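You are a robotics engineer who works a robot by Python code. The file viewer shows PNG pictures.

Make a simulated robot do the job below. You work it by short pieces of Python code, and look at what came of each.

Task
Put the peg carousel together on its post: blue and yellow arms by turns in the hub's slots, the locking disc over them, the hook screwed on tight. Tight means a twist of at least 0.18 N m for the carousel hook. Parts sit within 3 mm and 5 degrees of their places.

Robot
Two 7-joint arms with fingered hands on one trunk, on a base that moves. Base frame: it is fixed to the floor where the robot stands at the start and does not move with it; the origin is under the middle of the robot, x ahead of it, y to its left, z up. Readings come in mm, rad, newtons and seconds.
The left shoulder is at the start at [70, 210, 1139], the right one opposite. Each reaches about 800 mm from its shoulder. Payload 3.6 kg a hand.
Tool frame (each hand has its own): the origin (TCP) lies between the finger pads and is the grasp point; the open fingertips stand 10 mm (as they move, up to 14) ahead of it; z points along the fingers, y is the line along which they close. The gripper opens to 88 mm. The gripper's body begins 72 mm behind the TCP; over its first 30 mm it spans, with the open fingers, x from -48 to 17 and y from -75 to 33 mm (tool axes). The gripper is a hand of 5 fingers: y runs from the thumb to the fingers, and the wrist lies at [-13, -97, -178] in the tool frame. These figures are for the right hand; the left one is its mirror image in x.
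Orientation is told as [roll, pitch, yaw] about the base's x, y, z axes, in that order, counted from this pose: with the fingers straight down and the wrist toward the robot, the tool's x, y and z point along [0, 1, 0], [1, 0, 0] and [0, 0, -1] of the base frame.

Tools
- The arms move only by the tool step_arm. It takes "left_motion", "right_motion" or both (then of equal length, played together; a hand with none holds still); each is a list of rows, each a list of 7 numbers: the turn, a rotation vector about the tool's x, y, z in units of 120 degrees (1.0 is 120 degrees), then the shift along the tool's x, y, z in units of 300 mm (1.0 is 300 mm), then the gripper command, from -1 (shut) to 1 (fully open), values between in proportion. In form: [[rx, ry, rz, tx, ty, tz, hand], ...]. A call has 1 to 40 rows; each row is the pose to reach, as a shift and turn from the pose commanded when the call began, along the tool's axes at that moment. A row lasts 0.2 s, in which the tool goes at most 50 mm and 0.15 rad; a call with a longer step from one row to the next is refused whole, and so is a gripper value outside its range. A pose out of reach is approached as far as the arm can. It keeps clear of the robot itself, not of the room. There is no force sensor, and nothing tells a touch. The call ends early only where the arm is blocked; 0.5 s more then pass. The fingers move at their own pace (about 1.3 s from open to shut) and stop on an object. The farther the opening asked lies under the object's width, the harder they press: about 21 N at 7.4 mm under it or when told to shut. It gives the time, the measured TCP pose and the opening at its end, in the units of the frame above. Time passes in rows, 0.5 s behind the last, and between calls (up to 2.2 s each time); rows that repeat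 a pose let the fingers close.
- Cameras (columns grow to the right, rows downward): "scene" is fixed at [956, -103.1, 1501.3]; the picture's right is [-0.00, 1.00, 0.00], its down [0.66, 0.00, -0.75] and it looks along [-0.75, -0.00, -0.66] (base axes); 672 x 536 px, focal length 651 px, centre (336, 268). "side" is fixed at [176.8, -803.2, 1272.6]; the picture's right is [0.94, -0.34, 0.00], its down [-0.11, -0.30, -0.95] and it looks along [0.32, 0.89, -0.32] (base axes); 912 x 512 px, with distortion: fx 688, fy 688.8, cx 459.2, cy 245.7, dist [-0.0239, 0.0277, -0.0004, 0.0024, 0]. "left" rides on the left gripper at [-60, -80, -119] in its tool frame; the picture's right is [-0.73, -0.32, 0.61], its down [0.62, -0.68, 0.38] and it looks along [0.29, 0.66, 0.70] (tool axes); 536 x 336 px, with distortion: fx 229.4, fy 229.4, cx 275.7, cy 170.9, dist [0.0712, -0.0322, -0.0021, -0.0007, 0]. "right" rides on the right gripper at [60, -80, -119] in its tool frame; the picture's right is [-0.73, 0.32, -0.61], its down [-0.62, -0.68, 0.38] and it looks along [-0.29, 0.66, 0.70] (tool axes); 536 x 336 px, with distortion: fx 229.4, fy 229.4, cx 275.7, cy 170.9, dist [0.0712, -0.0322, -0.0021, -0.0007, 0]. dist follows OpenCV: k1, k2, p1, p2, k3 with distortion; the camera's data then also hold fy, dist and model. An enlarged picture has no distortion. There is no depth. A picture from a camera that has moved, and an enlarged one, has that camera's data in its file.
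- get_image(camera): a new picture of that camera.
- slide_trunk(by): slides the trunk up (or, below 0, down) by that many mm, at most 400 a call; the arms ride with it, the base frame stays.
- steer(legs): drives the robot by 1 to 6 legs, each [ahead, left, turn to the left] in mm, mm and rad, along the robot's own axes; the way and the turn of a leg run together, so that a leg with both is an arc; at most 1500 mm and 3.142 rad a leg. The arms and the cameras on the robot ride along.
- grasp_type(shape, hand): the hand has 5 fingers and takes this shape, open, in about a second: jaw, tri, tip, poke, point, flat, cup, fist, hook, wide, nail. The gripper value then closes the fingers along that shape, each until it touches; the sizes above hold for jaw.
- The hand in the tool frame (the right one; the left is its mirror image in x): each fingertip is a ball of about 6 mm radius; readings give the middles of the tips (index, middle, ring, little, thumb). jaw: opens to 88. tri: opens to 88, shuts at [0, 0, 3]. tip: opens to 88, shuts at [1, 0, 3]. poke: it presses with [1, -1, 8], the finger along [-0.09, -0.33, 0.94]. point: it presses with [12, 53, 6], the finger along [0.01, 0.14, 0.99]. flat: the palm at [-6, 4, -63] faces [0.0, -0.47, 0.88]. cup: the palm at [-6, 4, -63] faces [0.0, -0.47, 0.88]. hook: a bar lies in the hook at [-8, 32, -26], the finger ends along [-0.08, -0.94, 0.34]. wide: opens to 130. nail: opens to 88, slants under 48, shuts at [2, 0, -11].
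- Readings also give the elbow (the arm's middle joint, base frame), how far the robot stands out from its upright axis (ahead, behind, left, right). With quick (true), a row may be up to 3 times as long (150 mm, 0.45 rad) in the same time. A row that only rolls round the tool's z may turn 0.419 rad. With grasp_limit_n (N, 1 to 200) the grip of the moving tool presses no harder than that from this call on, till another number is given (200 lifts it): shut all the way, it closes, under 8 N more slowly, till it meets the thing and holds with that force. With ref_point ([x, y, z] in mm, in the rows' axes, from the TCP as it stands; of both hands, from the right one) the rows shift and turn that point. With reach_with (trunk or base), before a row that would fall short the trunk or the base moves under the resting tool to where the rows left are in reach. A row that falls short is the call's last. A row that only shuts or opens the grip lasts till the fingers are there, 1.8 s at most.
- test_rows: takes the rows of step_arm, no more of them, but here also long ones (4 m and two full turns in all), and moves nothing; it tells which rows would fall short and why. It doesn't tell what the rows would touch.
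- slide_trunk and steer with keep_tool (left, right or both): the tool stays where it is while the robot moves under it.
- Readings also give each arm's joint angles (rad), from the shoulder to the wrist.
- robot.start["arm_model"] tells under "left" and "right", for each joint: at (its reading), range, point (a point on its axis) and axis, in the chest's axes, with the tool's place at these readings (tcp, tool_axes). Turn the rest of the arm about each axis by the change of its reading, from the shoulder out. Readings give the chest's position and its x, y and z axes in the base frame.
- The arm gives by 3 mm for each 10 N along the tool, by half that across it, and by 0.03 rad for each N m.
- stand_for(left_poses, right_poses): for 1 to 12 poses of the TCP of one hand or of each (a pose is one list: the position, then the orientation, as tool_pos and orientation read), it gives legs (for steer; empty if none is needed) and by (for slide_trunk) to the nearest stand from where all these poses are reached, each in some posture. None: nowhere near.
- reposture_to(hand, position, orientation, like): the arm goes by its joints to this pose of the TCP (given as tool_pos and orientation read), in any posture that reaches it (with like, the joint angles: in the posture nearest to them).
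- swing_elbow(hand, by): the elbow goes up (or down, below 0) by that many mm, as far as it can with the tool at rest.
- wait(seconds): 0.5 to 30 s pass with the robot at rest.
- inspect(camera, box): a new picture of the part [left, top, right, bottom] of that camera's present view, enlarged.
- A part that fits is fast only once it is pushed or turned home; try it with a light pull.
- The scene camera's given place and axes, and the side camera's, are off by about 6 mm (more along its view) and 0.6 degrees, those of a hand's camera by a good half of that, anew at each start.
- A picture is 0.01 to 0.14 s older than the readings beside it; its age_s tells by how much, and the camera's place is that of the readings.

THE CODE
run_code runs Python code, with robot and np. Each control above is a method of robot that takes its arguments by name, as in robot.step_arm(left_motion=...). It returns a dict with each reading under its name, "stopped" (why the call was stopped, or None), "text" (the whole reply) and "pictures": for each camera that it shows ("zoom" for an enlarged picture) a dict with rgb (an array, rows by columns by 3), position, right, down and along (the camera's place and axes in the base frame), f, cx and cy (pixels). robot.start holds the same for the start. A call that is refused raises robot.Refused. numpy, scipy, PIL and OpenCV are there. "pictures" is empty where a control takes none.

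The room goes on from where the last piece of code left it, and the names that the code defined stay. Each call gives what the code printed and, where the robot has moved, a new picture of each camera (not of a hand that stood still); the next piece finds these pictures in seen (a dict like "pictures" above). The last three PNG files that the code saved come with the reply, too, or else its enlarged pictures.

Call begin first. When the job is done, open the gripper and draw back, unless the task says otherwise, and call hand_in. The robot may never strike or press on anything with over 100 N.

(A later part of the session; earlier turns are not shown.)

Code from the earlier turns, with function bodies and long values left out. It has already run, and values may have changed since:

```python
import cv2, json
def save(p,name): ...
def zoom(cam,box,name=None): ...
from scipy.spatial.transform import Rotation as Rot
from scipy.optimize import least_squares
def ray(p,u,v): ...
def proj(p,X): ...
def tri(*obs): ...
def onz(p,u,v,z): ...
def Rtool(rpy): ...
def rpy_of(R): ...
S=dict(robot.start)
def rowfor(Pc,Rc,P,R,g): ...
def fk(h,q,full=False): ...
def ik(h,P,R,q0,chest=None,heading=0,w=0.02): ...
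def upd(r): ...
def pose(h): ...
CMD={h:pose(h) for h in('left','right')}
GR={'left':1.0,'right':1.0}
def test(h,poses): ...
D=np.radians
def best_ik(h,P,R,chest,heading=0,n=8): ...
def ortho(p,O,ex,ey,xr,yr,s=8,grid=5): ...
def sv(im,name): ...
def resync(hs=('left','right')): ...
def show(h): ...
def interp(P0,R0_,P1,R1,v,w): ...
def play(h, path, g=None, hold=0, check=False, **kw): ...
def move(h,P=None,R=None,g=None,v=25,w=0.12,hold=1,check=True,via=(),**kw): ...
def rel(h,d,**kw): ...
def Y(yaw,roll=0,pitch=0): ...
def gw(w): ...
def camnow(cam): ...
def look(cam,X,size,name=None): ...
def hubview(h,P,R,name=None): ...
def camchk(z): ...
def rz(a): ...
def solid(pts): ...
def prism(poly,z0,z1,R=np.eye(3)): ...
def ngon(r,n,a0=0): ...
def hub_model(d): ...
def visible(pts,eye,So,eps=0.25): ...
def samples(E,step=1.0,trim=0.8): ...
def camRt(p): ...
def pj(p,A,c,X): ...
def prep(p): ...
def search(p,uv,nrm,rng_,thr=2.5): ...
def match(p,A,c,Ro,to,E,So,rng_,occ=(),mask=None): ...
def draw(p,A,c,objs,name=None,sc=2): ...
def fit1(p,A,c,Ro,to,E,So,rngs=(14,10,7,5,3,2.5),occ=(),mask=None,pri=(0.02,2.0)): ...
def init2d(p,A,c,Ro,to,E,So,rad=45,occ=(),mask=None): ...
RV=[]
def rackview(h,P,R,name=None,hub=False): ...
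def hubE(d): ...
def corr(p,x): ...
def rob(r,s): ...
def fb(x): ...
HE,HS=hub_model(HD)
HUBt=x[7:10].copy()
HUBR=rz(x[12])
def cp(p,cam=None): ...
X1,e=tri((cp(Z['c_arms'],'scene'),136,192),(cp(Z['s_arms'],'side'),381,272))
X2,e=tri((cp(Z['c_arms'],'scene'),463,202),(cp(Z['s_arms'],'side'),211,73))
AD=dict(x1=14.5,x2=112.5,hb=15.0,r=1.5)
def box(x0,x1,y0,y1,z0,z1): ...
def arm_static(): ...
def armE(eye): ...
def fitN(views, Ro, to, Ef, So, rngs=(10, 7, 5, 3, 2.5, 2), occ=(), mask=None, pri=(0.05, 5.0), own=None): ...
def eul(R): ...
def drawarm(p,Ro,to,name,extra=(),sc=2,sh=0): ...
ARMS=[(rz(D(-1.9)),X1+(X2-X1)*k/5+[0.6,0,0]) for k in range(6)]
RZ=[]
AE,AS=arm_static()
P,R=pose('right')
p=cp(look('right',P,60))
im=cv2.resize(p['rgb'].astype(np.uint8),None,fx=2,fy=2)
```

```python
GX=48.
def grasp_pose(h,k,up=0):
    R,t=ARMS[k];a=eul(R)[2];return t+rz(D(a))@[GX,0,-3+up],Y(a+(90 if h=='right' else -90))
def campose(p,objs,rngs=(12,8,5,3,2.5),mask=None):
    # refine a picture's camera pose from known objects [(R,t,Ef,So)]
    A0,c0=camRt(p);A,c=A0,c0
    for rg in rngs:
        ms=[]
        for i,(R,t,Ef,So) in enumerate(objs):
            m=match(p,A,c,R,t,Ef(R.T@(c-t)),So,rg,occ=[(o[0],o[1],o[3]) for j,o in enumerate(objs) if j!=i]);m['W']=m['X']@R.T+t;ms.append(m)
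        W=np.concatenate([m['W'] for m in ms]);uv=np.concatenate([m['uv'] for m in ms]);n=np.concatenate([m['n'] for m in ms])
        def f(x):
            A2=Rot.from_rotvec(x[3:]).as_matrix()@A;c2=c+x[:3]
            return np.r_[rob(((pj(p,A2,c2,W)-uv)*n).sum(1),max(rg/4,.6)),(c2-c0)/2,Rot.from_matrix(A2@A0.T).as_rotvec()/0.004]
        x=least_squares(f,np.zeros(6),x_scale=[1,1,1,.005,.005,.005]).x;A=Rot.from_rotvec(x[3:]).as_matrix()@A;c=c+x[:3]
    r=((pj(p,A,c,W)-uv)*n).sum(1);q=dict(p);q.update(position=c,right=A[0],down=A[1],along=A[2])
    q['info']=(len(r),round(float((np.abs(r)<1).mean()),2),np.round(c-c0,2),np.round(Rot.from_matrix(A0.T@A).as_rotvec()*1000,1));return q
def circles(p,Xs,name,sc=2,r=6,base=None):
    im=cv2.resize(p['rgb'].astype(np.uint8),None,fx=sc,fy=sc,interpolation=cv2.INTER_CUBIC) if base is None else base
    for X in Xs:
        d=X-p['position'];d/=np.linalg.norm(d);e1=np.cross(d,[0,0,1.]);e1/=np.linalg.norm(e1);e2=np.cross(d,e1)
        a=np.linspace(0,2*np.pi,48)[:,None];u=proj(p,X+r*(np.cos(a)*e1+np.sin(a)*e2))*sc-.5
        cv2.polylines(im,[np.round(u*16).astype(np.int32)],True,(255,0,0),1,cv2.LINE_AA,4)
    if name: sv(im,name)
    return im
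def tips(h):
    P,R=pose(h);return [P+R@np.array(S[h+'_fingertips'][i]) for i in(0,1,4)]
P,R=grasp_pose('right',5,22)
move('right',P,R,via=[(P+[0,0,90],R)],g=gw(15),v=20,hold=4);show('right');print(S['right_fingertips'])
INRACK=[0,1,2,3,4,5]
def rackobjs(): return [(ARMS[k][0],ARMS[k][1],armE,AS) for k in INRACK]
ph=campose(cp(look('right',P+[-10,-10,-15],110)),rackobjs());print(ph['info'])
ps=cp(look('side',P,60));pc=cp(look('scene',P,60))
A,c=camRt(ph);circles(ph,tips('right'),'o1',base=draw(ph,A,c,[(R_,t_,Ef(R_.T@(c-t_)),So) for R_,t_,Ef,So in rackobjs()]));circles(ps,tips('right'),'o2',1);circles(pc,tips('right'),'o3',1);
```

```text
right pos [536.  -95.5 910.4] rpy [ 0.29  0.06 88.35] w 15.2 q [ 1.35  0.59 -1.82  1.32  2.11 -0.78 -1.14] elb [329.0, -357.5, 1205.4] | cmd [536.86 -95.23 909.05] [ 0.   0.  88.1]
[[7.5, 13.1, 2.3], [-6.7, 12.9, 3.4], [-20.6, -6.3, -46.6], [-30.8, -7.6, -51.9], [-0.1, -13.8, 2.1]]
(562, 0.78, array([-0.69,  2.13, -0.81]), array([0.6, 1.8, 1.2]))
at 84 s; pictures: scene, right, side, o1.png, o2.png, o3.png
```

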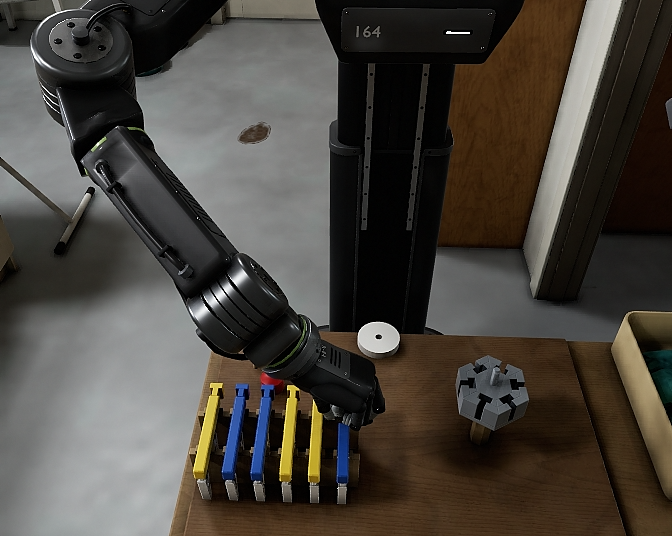

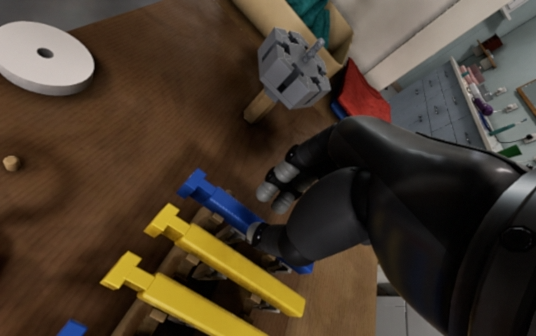

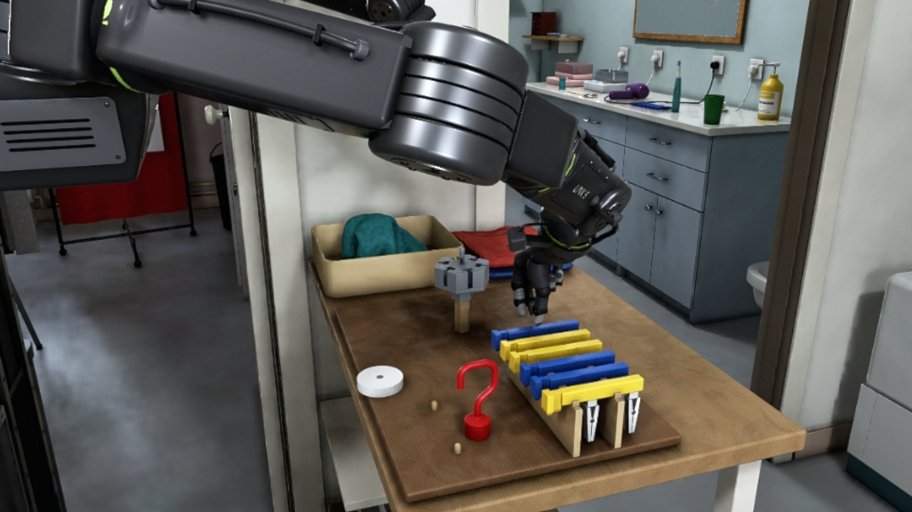

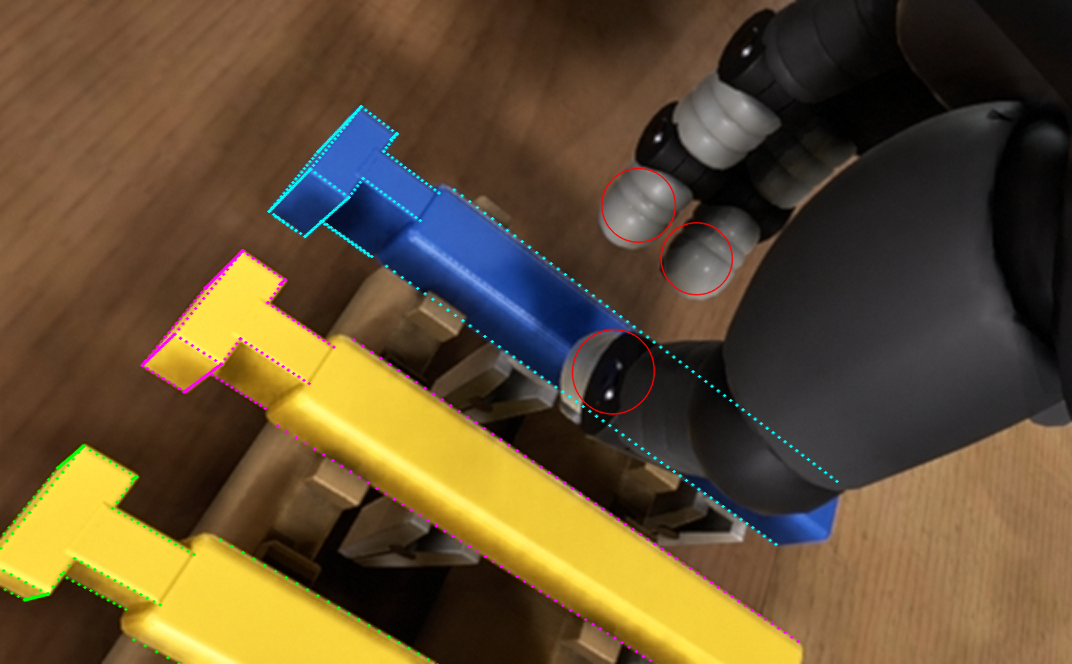

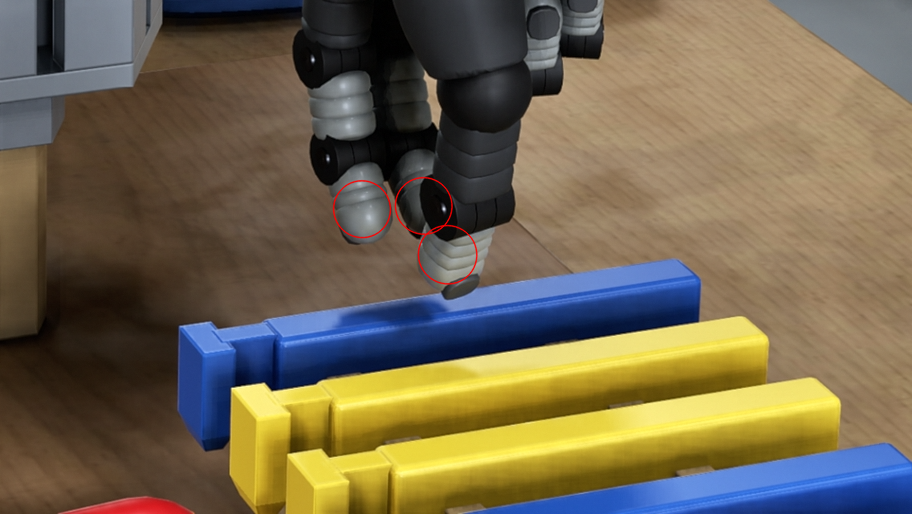

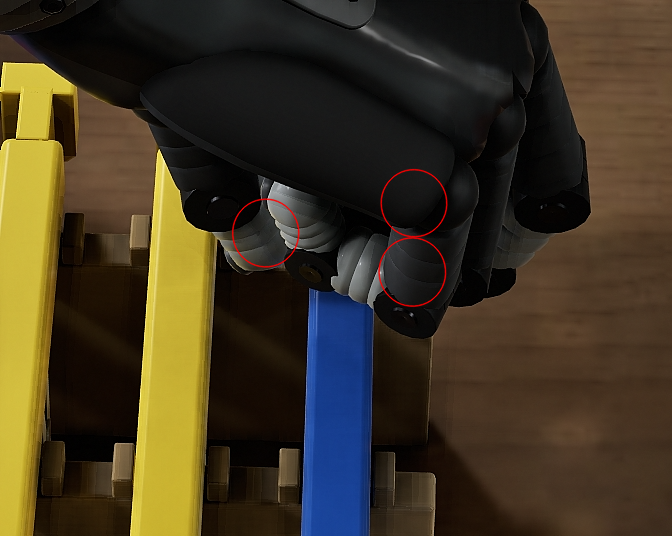

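```python
Ra,ta=ARMS[5]
th,e=tri((ph,602/2,381/2),(ps,450,263),(pc,256,243));print('thumb',Ra.T@(th-ta),e)
ix,e=tri((ph,636/2,211/2),(ps,362,216));print('index',Ra.T@(ix-ta),e)
for X in tips('right'): print(Ra.T@(X-ta))
A,c=camRt(ph);print('cam frame thumb',A@(th-c),'index',A@(ix-c))
```

```text
thumb [ 47.47 -15.49  16.5 ] [0.39, 0.54, 0.67]
index [39.93 12.81 16.55] [0.3, 0.3]
[39.53 12.75 18.18]
[53.73 12.61 17.05]
[ 47.25 -14.11  18.37]
cam frame thumb [-11.28  38.79 140.65] index [ -7.53  14.82 157.05]
at 84 s; pictures: none, as the robot has not moved
```

```python
def tipcheck(h,k,pred,names=('o1','o2','o3')):
    Ra,ta=ARMS[k];Xs=[ta+Ra@np.array(x,float) for x in pred];P=np.mean(Xs,0)
    ph=campose(cp(look(h,P+Ra@[-12,0,0],80)),rackobjs());print(ph['info'])
    ps=cp(look('side',P,60));pc=cp(look('scene',P,60))
    circles(ph,Xs,names[0]);circles(ps,Xs,names[1],1);circles(pc,Xs,names[2],1)
    return ph,ps,pc
rel('right',[0,1.9,0]);rel('right',[0,0,-16],v=4,hold=2);show('right');print(S['right_fingertips'])
ph,ps,pc=tipcheck('right',5,[(47.5,-13.6,0.5),(40,14.7,0.5)])
```

```text
right pos [534.7 -94.1 893.3] rpy [ 0.29  0.06 88.35] w 15.2 q [ 1.31  0.57 -1.81  1.29  2.11 -0.77 -1.16] elb [329.8, -352.7, 1191.2] | cmd [536.86 -93.33 893.05] [ 0.   0.  88.1]
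[[7.5, 13.1, 2.3], [-6.7, 12.9, 3.4], [-20.6, -6.3, -46.6], [-30.8, -7.6, -51.9], [-0.1, -13.8, 2.1]]
(343, 0.75, array([-0.31,  1.62, -0.92]), array([4.1, 3.6, 3. ]))
at 85 s; pictures: scene, right, side, o1.png, o2.png, o3.png
```

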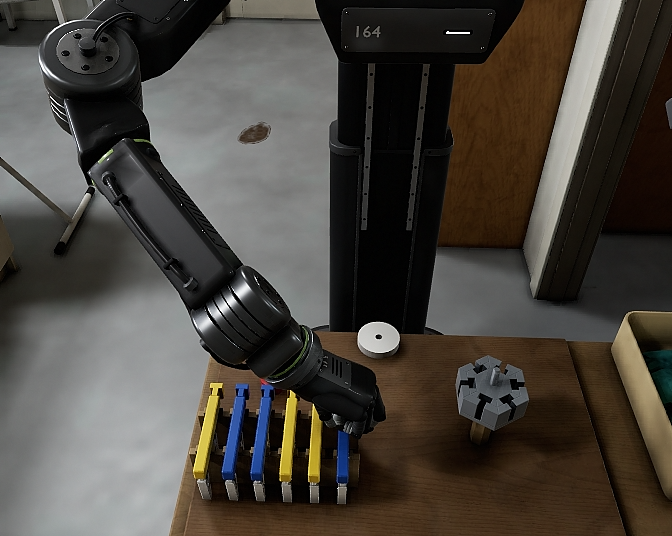

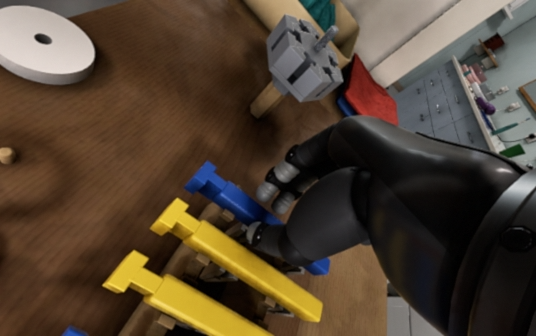

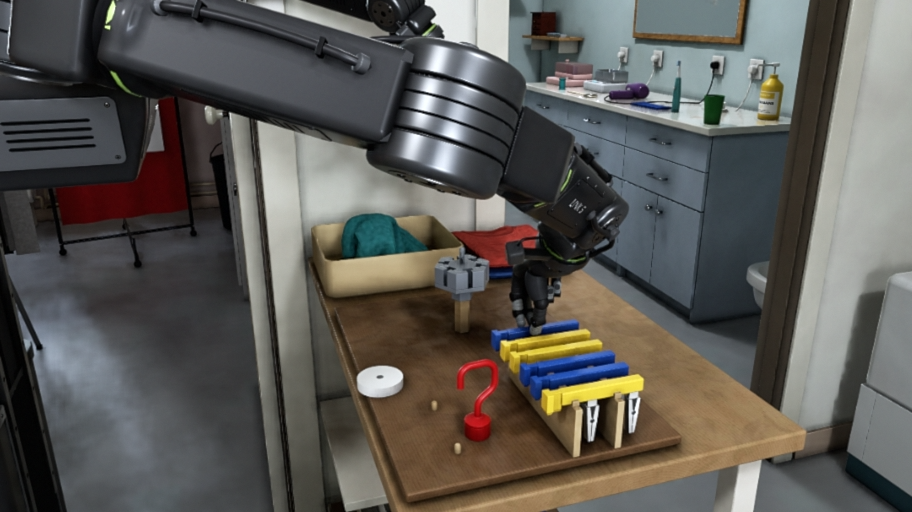

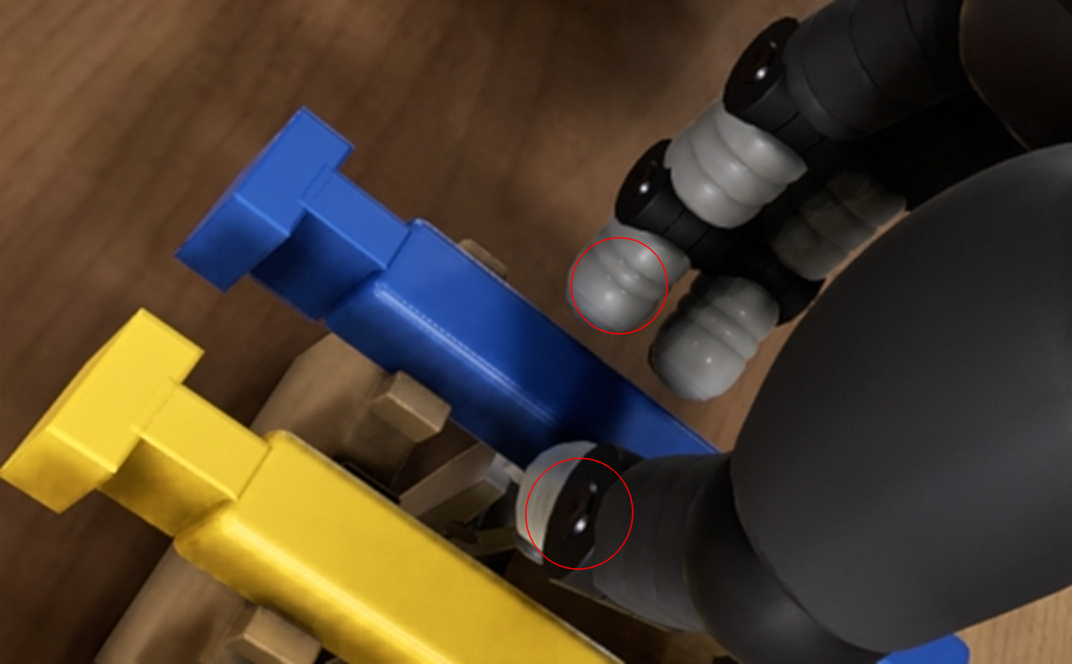

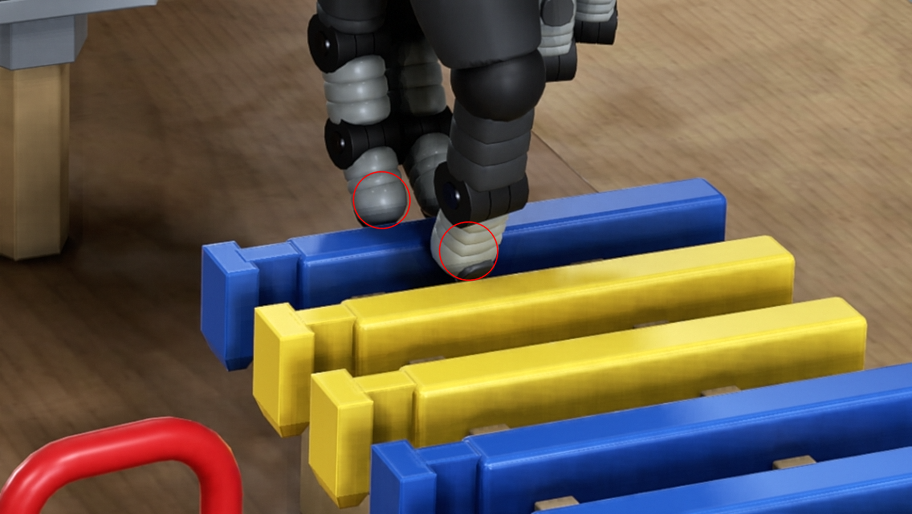

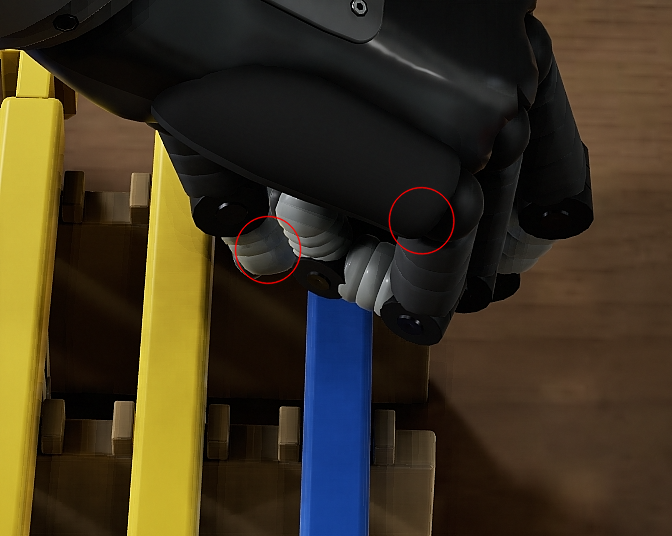

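```python
rel('right',[0,0.2,-7.3],v=3,hold=1);show('right');print(S['right_fingertips'])
move('right',None,None,g=-1,hold=3,check=False);show('right');print(S['right_fingertips'])
def armfit(h,R,t,hand=True,objs=None,names=None,occ=(),rngs=(10,7,5,3,2.5,2),cams=('scene','side'),mask=None):
    cen=t+R@[45,0,-8];vs=[cp(look(c_,cen,120 if c_=='scene' else 100)) for c_ in cams];own=[0]*len(vs)
    if hand:
        p=cp(look(h,t+R@[15,0,-10],85))
        if objs: p=campose(p,objs);print('cam',p['info'])
        vs.append(p);own.append(0.3 if objs else 1.5)
    R2,t2,q=fitN(vs,R,t,armE,AS,own=own,occ=occ,rngs=rngs,mask=mask)
    print('arm',t2,eul(R2),q['q'],'sh',q['sh'][-1],'sd',q['sd'])
    if names:
        for i,(p,n) in enumerate(zip(vs,names)):
            if n: drawarm(p,R2,t2,n,sc=1.5 if p['cam']!='side' else 1,sh=q['sh'][i])
    return R2,t2,vs,q
INRACK=[0,1,2,3,4]
Rh,th_,vs,q=armfit('right',*ARMS[5],objs=rackobjs(),names=('o1','o2','o3'),occ=[(ARMS[j][0],ARMS[j][1],AS) for j in INRACK])
```

```text
right pos [536.5 -94.  886. ] rpy [ 0.29  0.06 88.29] w 15.2 q [ 1.29  0.56 -1.8   1.26  2.11 -0.77 -1.18] elb [332.1, -351.8, 1193.1] | cmd [536.86 -93.13 885.75] [ 0.   0.  88.1]
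[[7.5, 13.1, 2.3], [-6.7, 12.9, 3.4], [-20.6, -6.3, -46.6], [-30.8, -7.6, -51.9], [-0.1, -13.8, 2.1]]
right pos [536.3 -93.7 885.8] rpy [ 0.29  0.06 88.35] w 7.8 q [ 1.29  0.56 -1.8   1.26  2.11 -0.77 -1.18] elb [333.8, -352.3, 1191.1] | cmd [536.86 -93.13 885.75] [ 0.   0.  88.1]
[[4.3, 9.1, 3.1], [-7.4, 9.8, 2.8], [-19.9, -5.7, -52.2], [-29.6, -5.4, -58.1], [-0.4, -9.4, 1.9]]
cam (185, 0.89, array([-0.47,  2.73, -1.53]), array([ 6.9, -0.8, -3.2]))
arm [489.28 -91.98 890.48] [-1.89 -0.16 -3.18] [(95, 0.32), (171, 0.69), (187, 0.55)] sh [0.07 0.4  0.37] sd [0.04 0.08 0.06 0.21 0.05 0.05]
at 88 s; pictures: scene, right, side, o1.png, o2.png, o3.png
```

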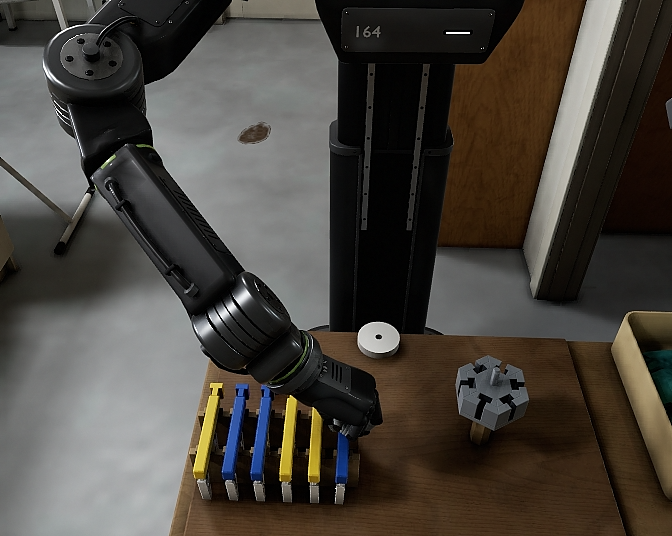

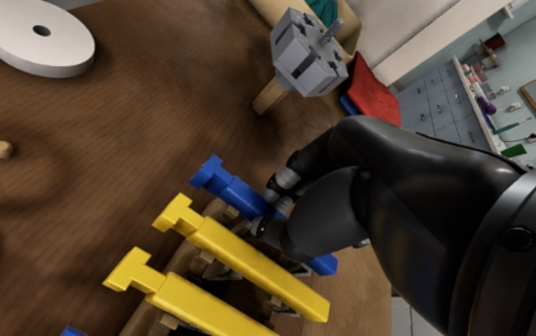

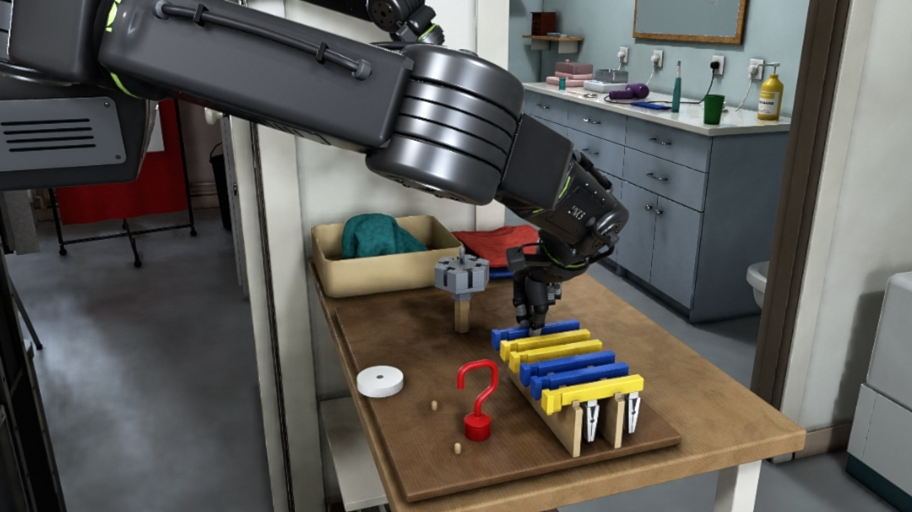

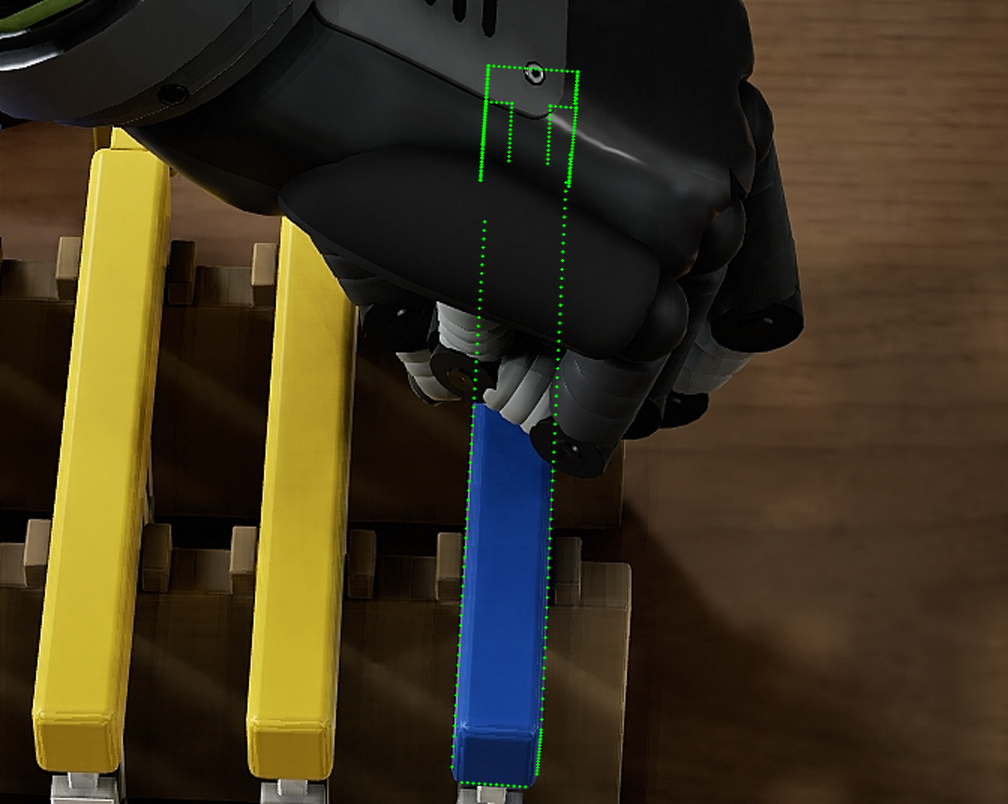

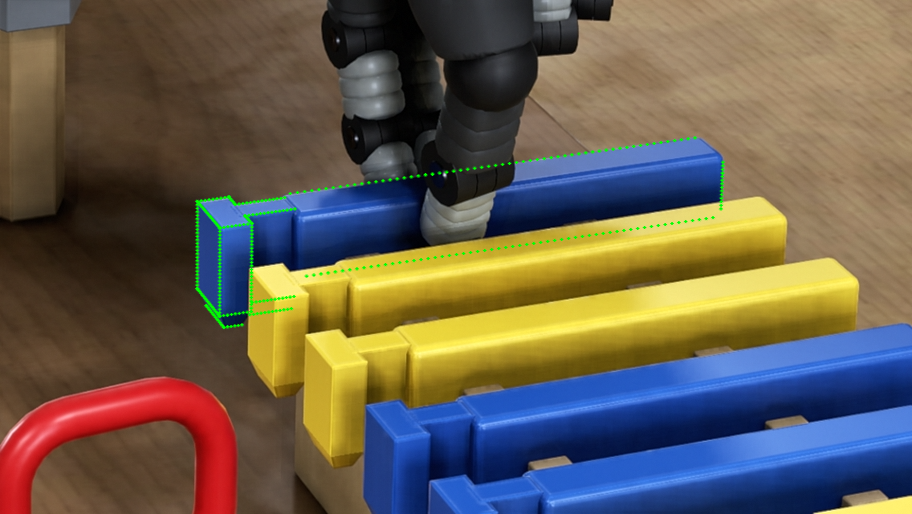

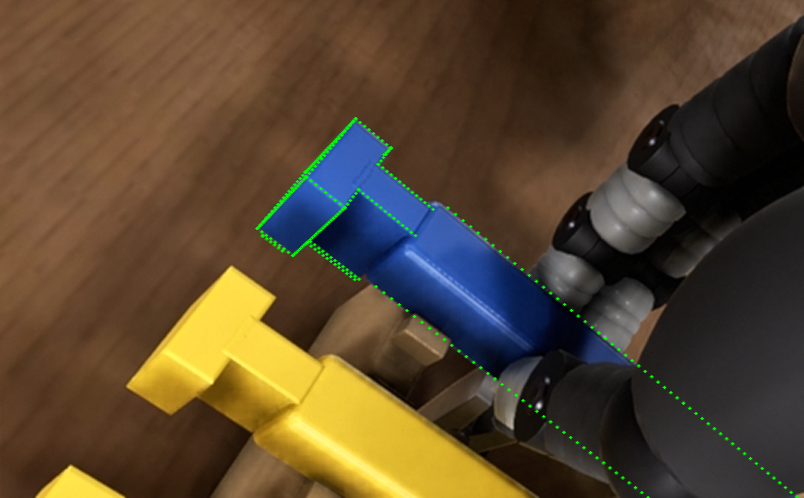

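```python
_match=match;GATE=[None]
def cmask(p,col):
    k='mask_'+col
    if k not in p:
        im=np.asarray(p['rgb']).astype(float);r,g,b=im[...,0],im[...,1],im[...,2]
        m={'b':(b>1.35*r+6)&(b>1.2*g+3),'y':(g>1.55*b+8)&(g>0.72*r)&(r>g*0.95),'r':(r>2.4*g+10)&(r>2.2*b+10)}[col]
        p[k]=cv2.dilate(m.astype(np.uint8),np.ones((5,5),np.uint8))
    return p[k]
def match(p,A,c,Ro,to,E,So,rng_,occ=(),mask=None):
    m=_match(p,A,c,Ro,to,E,So,rng_,occ,mask)
    if GATE[0] and len(m['uv']):
        M=cmask(p,GATE[0]);u=np.clip(m['uv'].astype(int),0,[M.shape[1]-1,M.shape[0]-1]);ok=M[u[:,1],u[:,0]]>0
        m={k:(v[ok] if k!='tot' else v) for k,v in m.items()}
    return m
COL='ybbyyb';HELD={}
def sethold(h,R,t): P,Rt=CMD[h];HELD[h]=(Rt.T@R,Rt.T@(t-P))
def held(h): P,Rt=CMD[h];return Rt@HELD[h][0],P+Rt@HELD[h][1]
def armfit(h,R,t,col,hand=True,objs=None,names=None,occ=(),rngs=(14,10,7,5,3,2.5,2),cams=('scene','side'),mask=None,hsize=85,hcen=(15,0,-10)):
    cen=t+R@[45,0,-8];vs=[cp(look(c_,cen,130 if c_=='scene' else 100)) for c_ in cams];own=[0]*len(vs)
    if hand:
        p=cp(look(h,t+R@np.array(hcen,float),hsize))
        if objs: p=campose(p,objs);print('cam',p['info'])
        vs.append(p);own.append(0.15 if objs else 1.5)
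    GATE[0]=col
    try: R2,t2,q=fitN(vs,R,t,armE,AS,own=own,occ=occ,rngs=rngs,mask=mask)
    finally: GATE[0]=None
    print('arm',t2,eul(R2),q['q'],'sh',q['sh'][-1],'sd',q['sd'],'| vs expected',t2-t,eul(R2@R.T))
    if names:
        for i,(p,n) in enumerate(zip(vs,names)):
            if n: drawarm(p,R2,t2,n,sc=1.5 if p['cam'] in('left','right') else 1,sh=q['sh'][i])
    return R2,t2,vs,q
sethold('right',Rh,th_)
rel('right',[0,0,12],v=3,hold=0);rel('right',[0,0,68],v=10,hold=2);show('right');print(S['right_fingertips'])
Rh,th_,vs,q=armfit('right',*held('right'),'b',names=('o1','o2','o3'),rngs=(24,16,10,7,5,3,2.5,2))
```

```text
right pos [534.7 -93.5 964.3] rpy [ 0.29  0.06 88.35] w 7.0 q [ 1.45  0.64 -1.8   1.43  2.09 -0.84 -1.03] elb [329.9, -371.0, 1234.7] | cmd [536.86 -93.13 965.75] [ 0.   0.  88.1]
[[3.6, 7.8, 3.5], [-7.9, 9.1, 3.7], [-21.1, -4.3, -55.3], [-31.3, -4.2, -58.8], [-3.2, -9.7, 2.3]]
arm [490.34 -94.72 969.36] [-1.92  0.03  0.38] [(72, 0.31), (241, 0.62), (174, 0.6)] sh [ 0.25  2.19 -1.36] sd [0.05 0.11 0.06 0.19 0.05 0.07] | vs expected [ 1.06 -2.74 -1.12] [-0.02  0.19  3.55]
at 92 s; pictures: scene, right, side, o1.png, o2.png, o3.png
```

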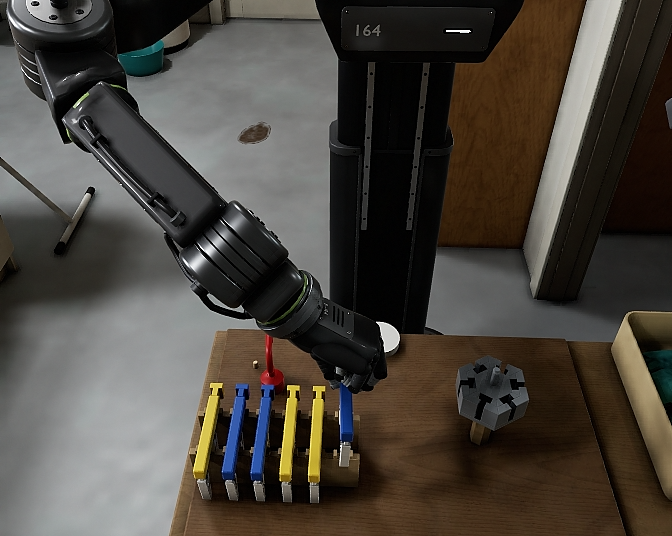

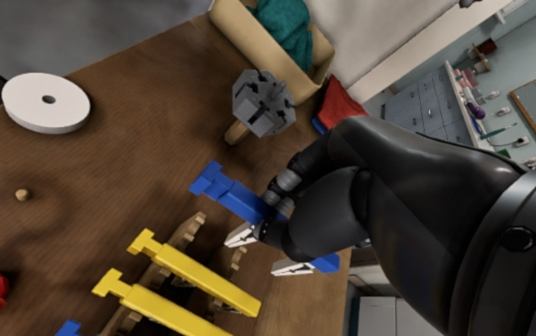

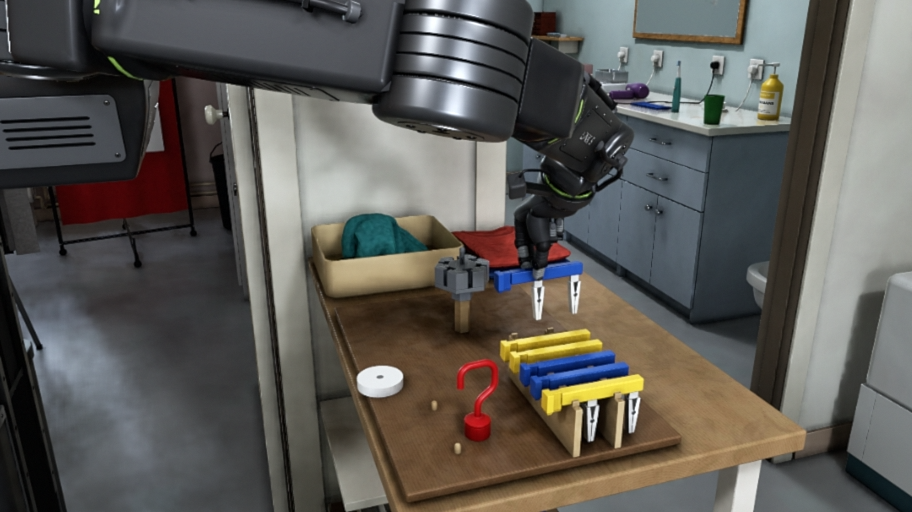

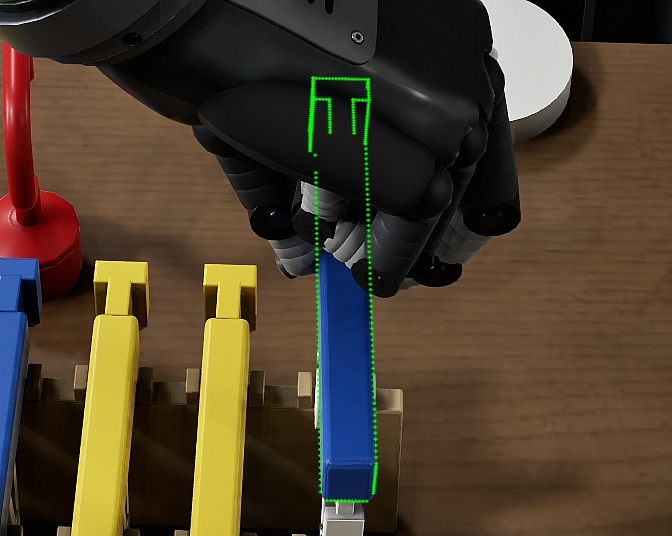

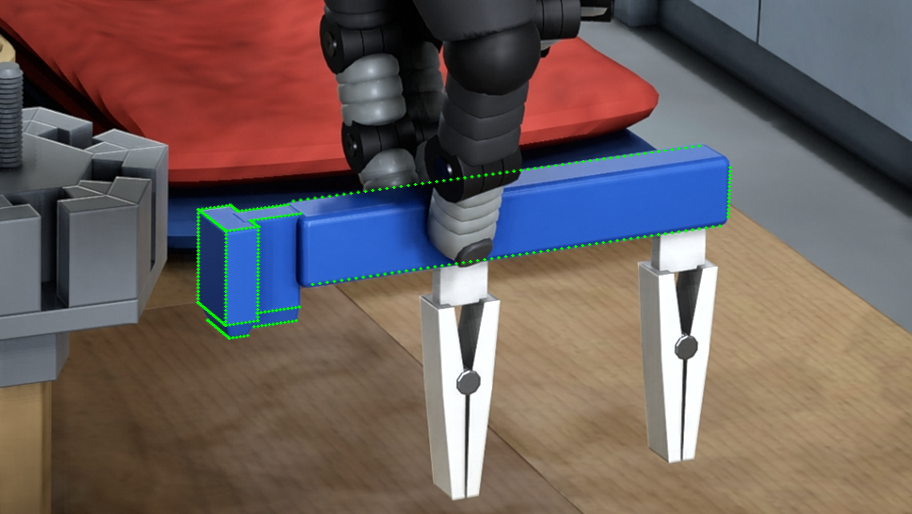

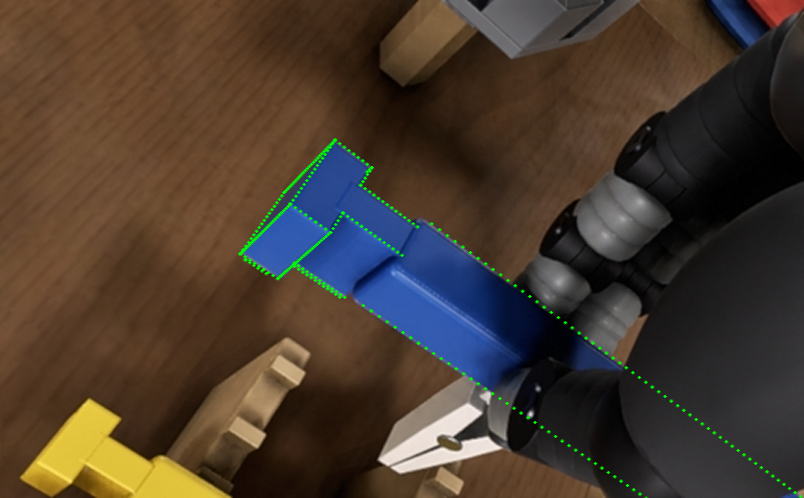

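```python
sethold('right',Rh,th_)
def slot(deg,up=0):
    k=int(round((deg-28)/60));R=HUBR@rz(k*np.pi/3);return R,HUBt+R@[23.5,0,up]
def toolfor(h,R,t):
    Rr,tr=HELD[h];Rt=R@Rr.T;return t-Rt@tr,Rt
HUBOBJ=lambda:[(HUBR,HUBt,lambda e:HE,HS)]
PLACED=[]
def occs(): return [(HUBR,HUBt,HS)]+[(R,t,AS) for R,t in PLACED]
def hover(h,deg,col,names=('o1','o2','o3'),cams=('scene','side'),rngs=(20,14,10,7,5,3,2.5,2)):
    R,t=held(h)
    cen=t+R@[45,0,-8];vs=[cp(look(c_,cen,130 if c_=='scene' else 100)) for c_ in cams]
    p=cp(look(h,(t+R@[10,0,-10])*0.6+0.4*HUBt,115));A,c=camRt(p)
    Rb,tb,qb=fitN([p],HUBR,HUBt,lambda e:HE,HS,rngs=(12,8,5,3,2.5,2),occ=[(R,t,AS)]+[(a,b,AS) for a,b in PLACED])
    M=HUBR@Rb.T;A=A@M.T;c2=HUBt+M@(c-tb);p.update(position=c2,right=A[0],down=A[1],along=A[2]);print('cam by hub',c2-c,eul(M),qb['q'])
    vs.append(p);GATE[0]=col
    try: R2,t2,q=fitN(vs,R,t,armE,AS,own=[0]*len(cams)+[0.3],occ=occs(),rngs=rngs)
    finally: GATE[0]=None
    Rs,ts=slot(deg);print('fit',q['q'],'sh',q['sh'][-1],'sd',q['sd'][:4],'vs expected',t2-t,eul(R2@R.T))
    print('IN SLOT FRAME: top',Rs.T@(t2-ts),'tip',Rs.T@(t2+R2@[0,0,-22]-ts),'rpy',eul(Rs.T@R2))
    for i,(p,n) in enumerate(zip(vs,names[-len(vs):])):
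        if n: drawarm(p,R2,t2,n,extra=[(HUBR,HUBt,HE,HS)],sc=1.5 if p['cam'] in('left','right') else 1,sh=q['sh'][i])
    return R2,t2
P1,R1=toolfor('right',*slot(-92,85));P2,R2=toolfor('right',*slot(-92,34))
move('right',P2,R2,via=[(CMD['right'][0]+[0,0,35],None),(P1,R1)],v=15,w=0.1,hold=3);show('right');print(S['right_fingertips'])
Rh,th_=hover('right',-92,'b')
```

```text
right pos [500.4   0.3 950.6] rpy [ 0.06 -1.49 -3.9 ] w 6.5 q [ 1.66  0.23 -2.13  1.84  0.78 -1.21  2.  ] elb [373.6, -257.8, 1280.8] | cmd [503.07   1.01 951.67] [ 0.04 -1.92 -4.19]
[[9.3, 9.2, 3.1], [-10.4, 9.3, 2.2], [-21.1, -4.3, -55.3], [-31.3, -4.2, -58.8], [0.2, -9.4, 2.3]]
cam by hub [ 1.46 -0.81  0.03] [ 0.15 -0.07  0.1 ] [(750, 0.91)]
fit [(198, 0.76), (126, 0.48), (194, 0.7)] sh [ 0.39 -0.13  0.23] sd [0.05 0.04 0.05 0.05] vs expected [ 1.84 -2.35 -2.09] [-1.41 -0.73 -4.82]
IN SLOT FRAME: top [ 2.29  1.91 31.91] tip [2.84 2.16 9.92] rpy [ 0.77 -1.38 -4.84]
at 98 s; pictures: scene, right, side, o1.png, o2.png, o3.png
```

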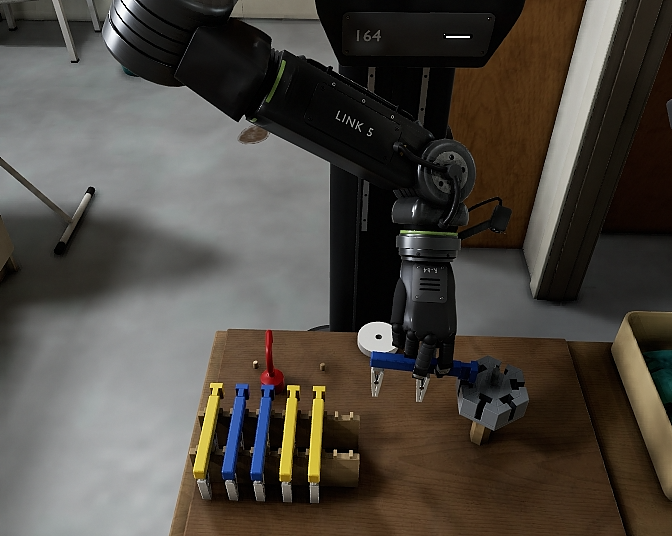

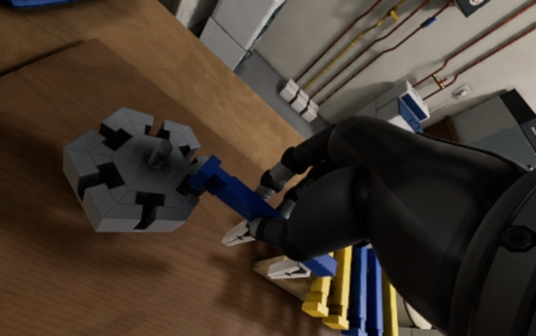

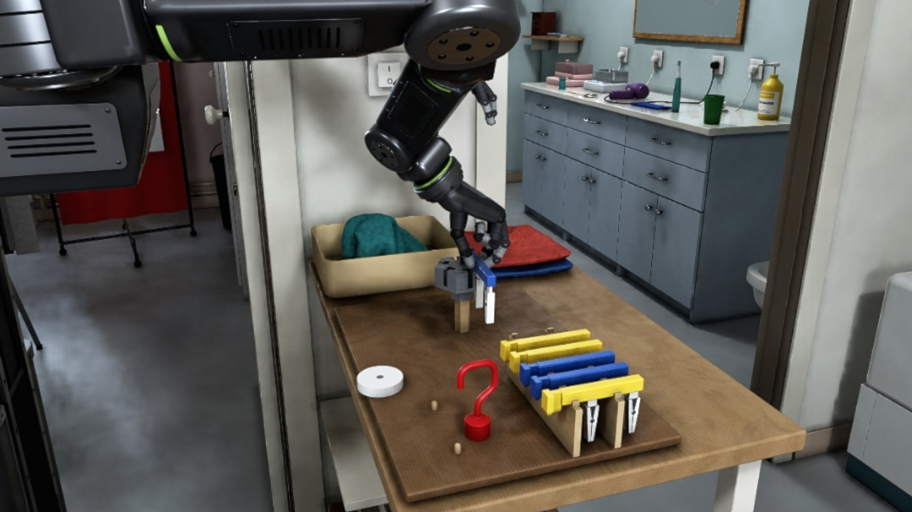

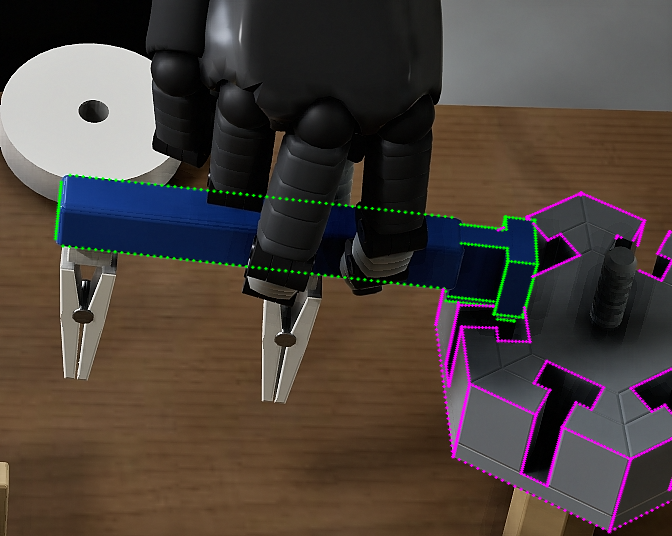

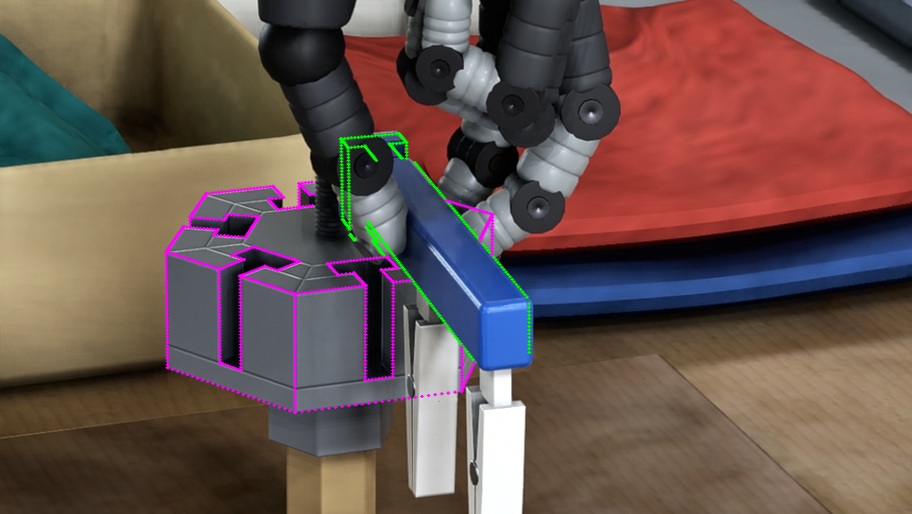

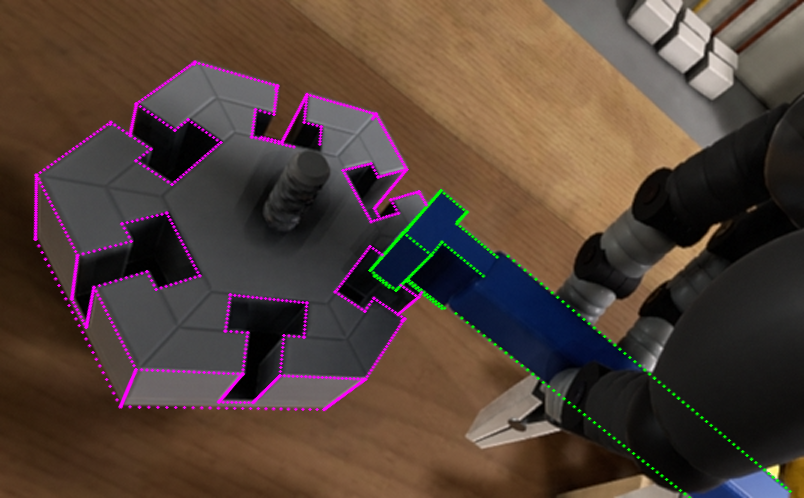

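```python
def align(h,deg,up,R,t,v=3,w=0.03,hold=2):
    sethold(h,R,t);P,Rt=toolfor(h,*slot(deg,up));move(h,P,Rt,v=v,w=w,hold=hold);show(h);print(S[h+'_fingertips'])
align('right',-92,28,Rh,th_)
Rh,th_=hover('right',-92,'b',names=(None,None,None))
upd(robot.wait(seconds=2));print(S['right_fingertips'])
Rh,th_=hover('right',-92,'b',names=('o1',None,'o3'))
```

```text
right pos [503.9   2.1 946.2] rpy [ 1.49 -1.09  0.8 ] w 5.8 q [ 1.66  0.26 -2.14  1.84  0.74 -1.13  1.95] elb [371.4, -264.7, 1276.5] | cmd [504.94   3.4  946.66] [ 1.46 -1.21  0.6 ]
[[8.1, 8.1, 3.1], [-5.8, 10.1, 3.2], [-21.1, -4.3, -55.3], [-31.3, -4.2, -58.8], [-3.1, -9.4, 1.9]]
cam by hub [ 1.9   0.15 -0.52] [ 0.07 -0.1   0.07] [(699, 0.88)]
fit [(33, 0.09), (50, 0.13), (60, 0.13)] sh [0.72 0.52 0.46] sd [0.16 0.09 0.16 0.14] vs expected [ 0.32  0.05 -0.15] [ 0.55 -3.01  2.4 ]
IN SLOT FRAME: top [-0.06  0.32 27.85] tip [-0.35  1.45  5.88] rpy [2.99 0.65 2.43]
[[8.4, 9.2, 2.8], [-8.6, 9.4, 2.9], [-21.1, -4.3, -55.3], [-31.3, -4.2, -58.8], [0.9, -10.1, 2.5]]
cam by hub [ 1.95  0.11 -0.46] [ 0.06 -0.08  0.09] [(717, 0.94)]
fit [(196, 0.77), (125, 0.44), (193, 0.66)] sh [0.19 0.07 0.2 ] sd [0.05 0.04 0.06 0.05] vs expected [1.05 0.38 2.04] [1.16 2.43 0.38]
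IN SLOT FRAME: top [-0.41  1.03 30.04] tip [-0.82  0.08  8.07] rpy [-2.47  1.08  0.34]
at 102 s; pictures: scene, right, side, o1.png, o3.png
```

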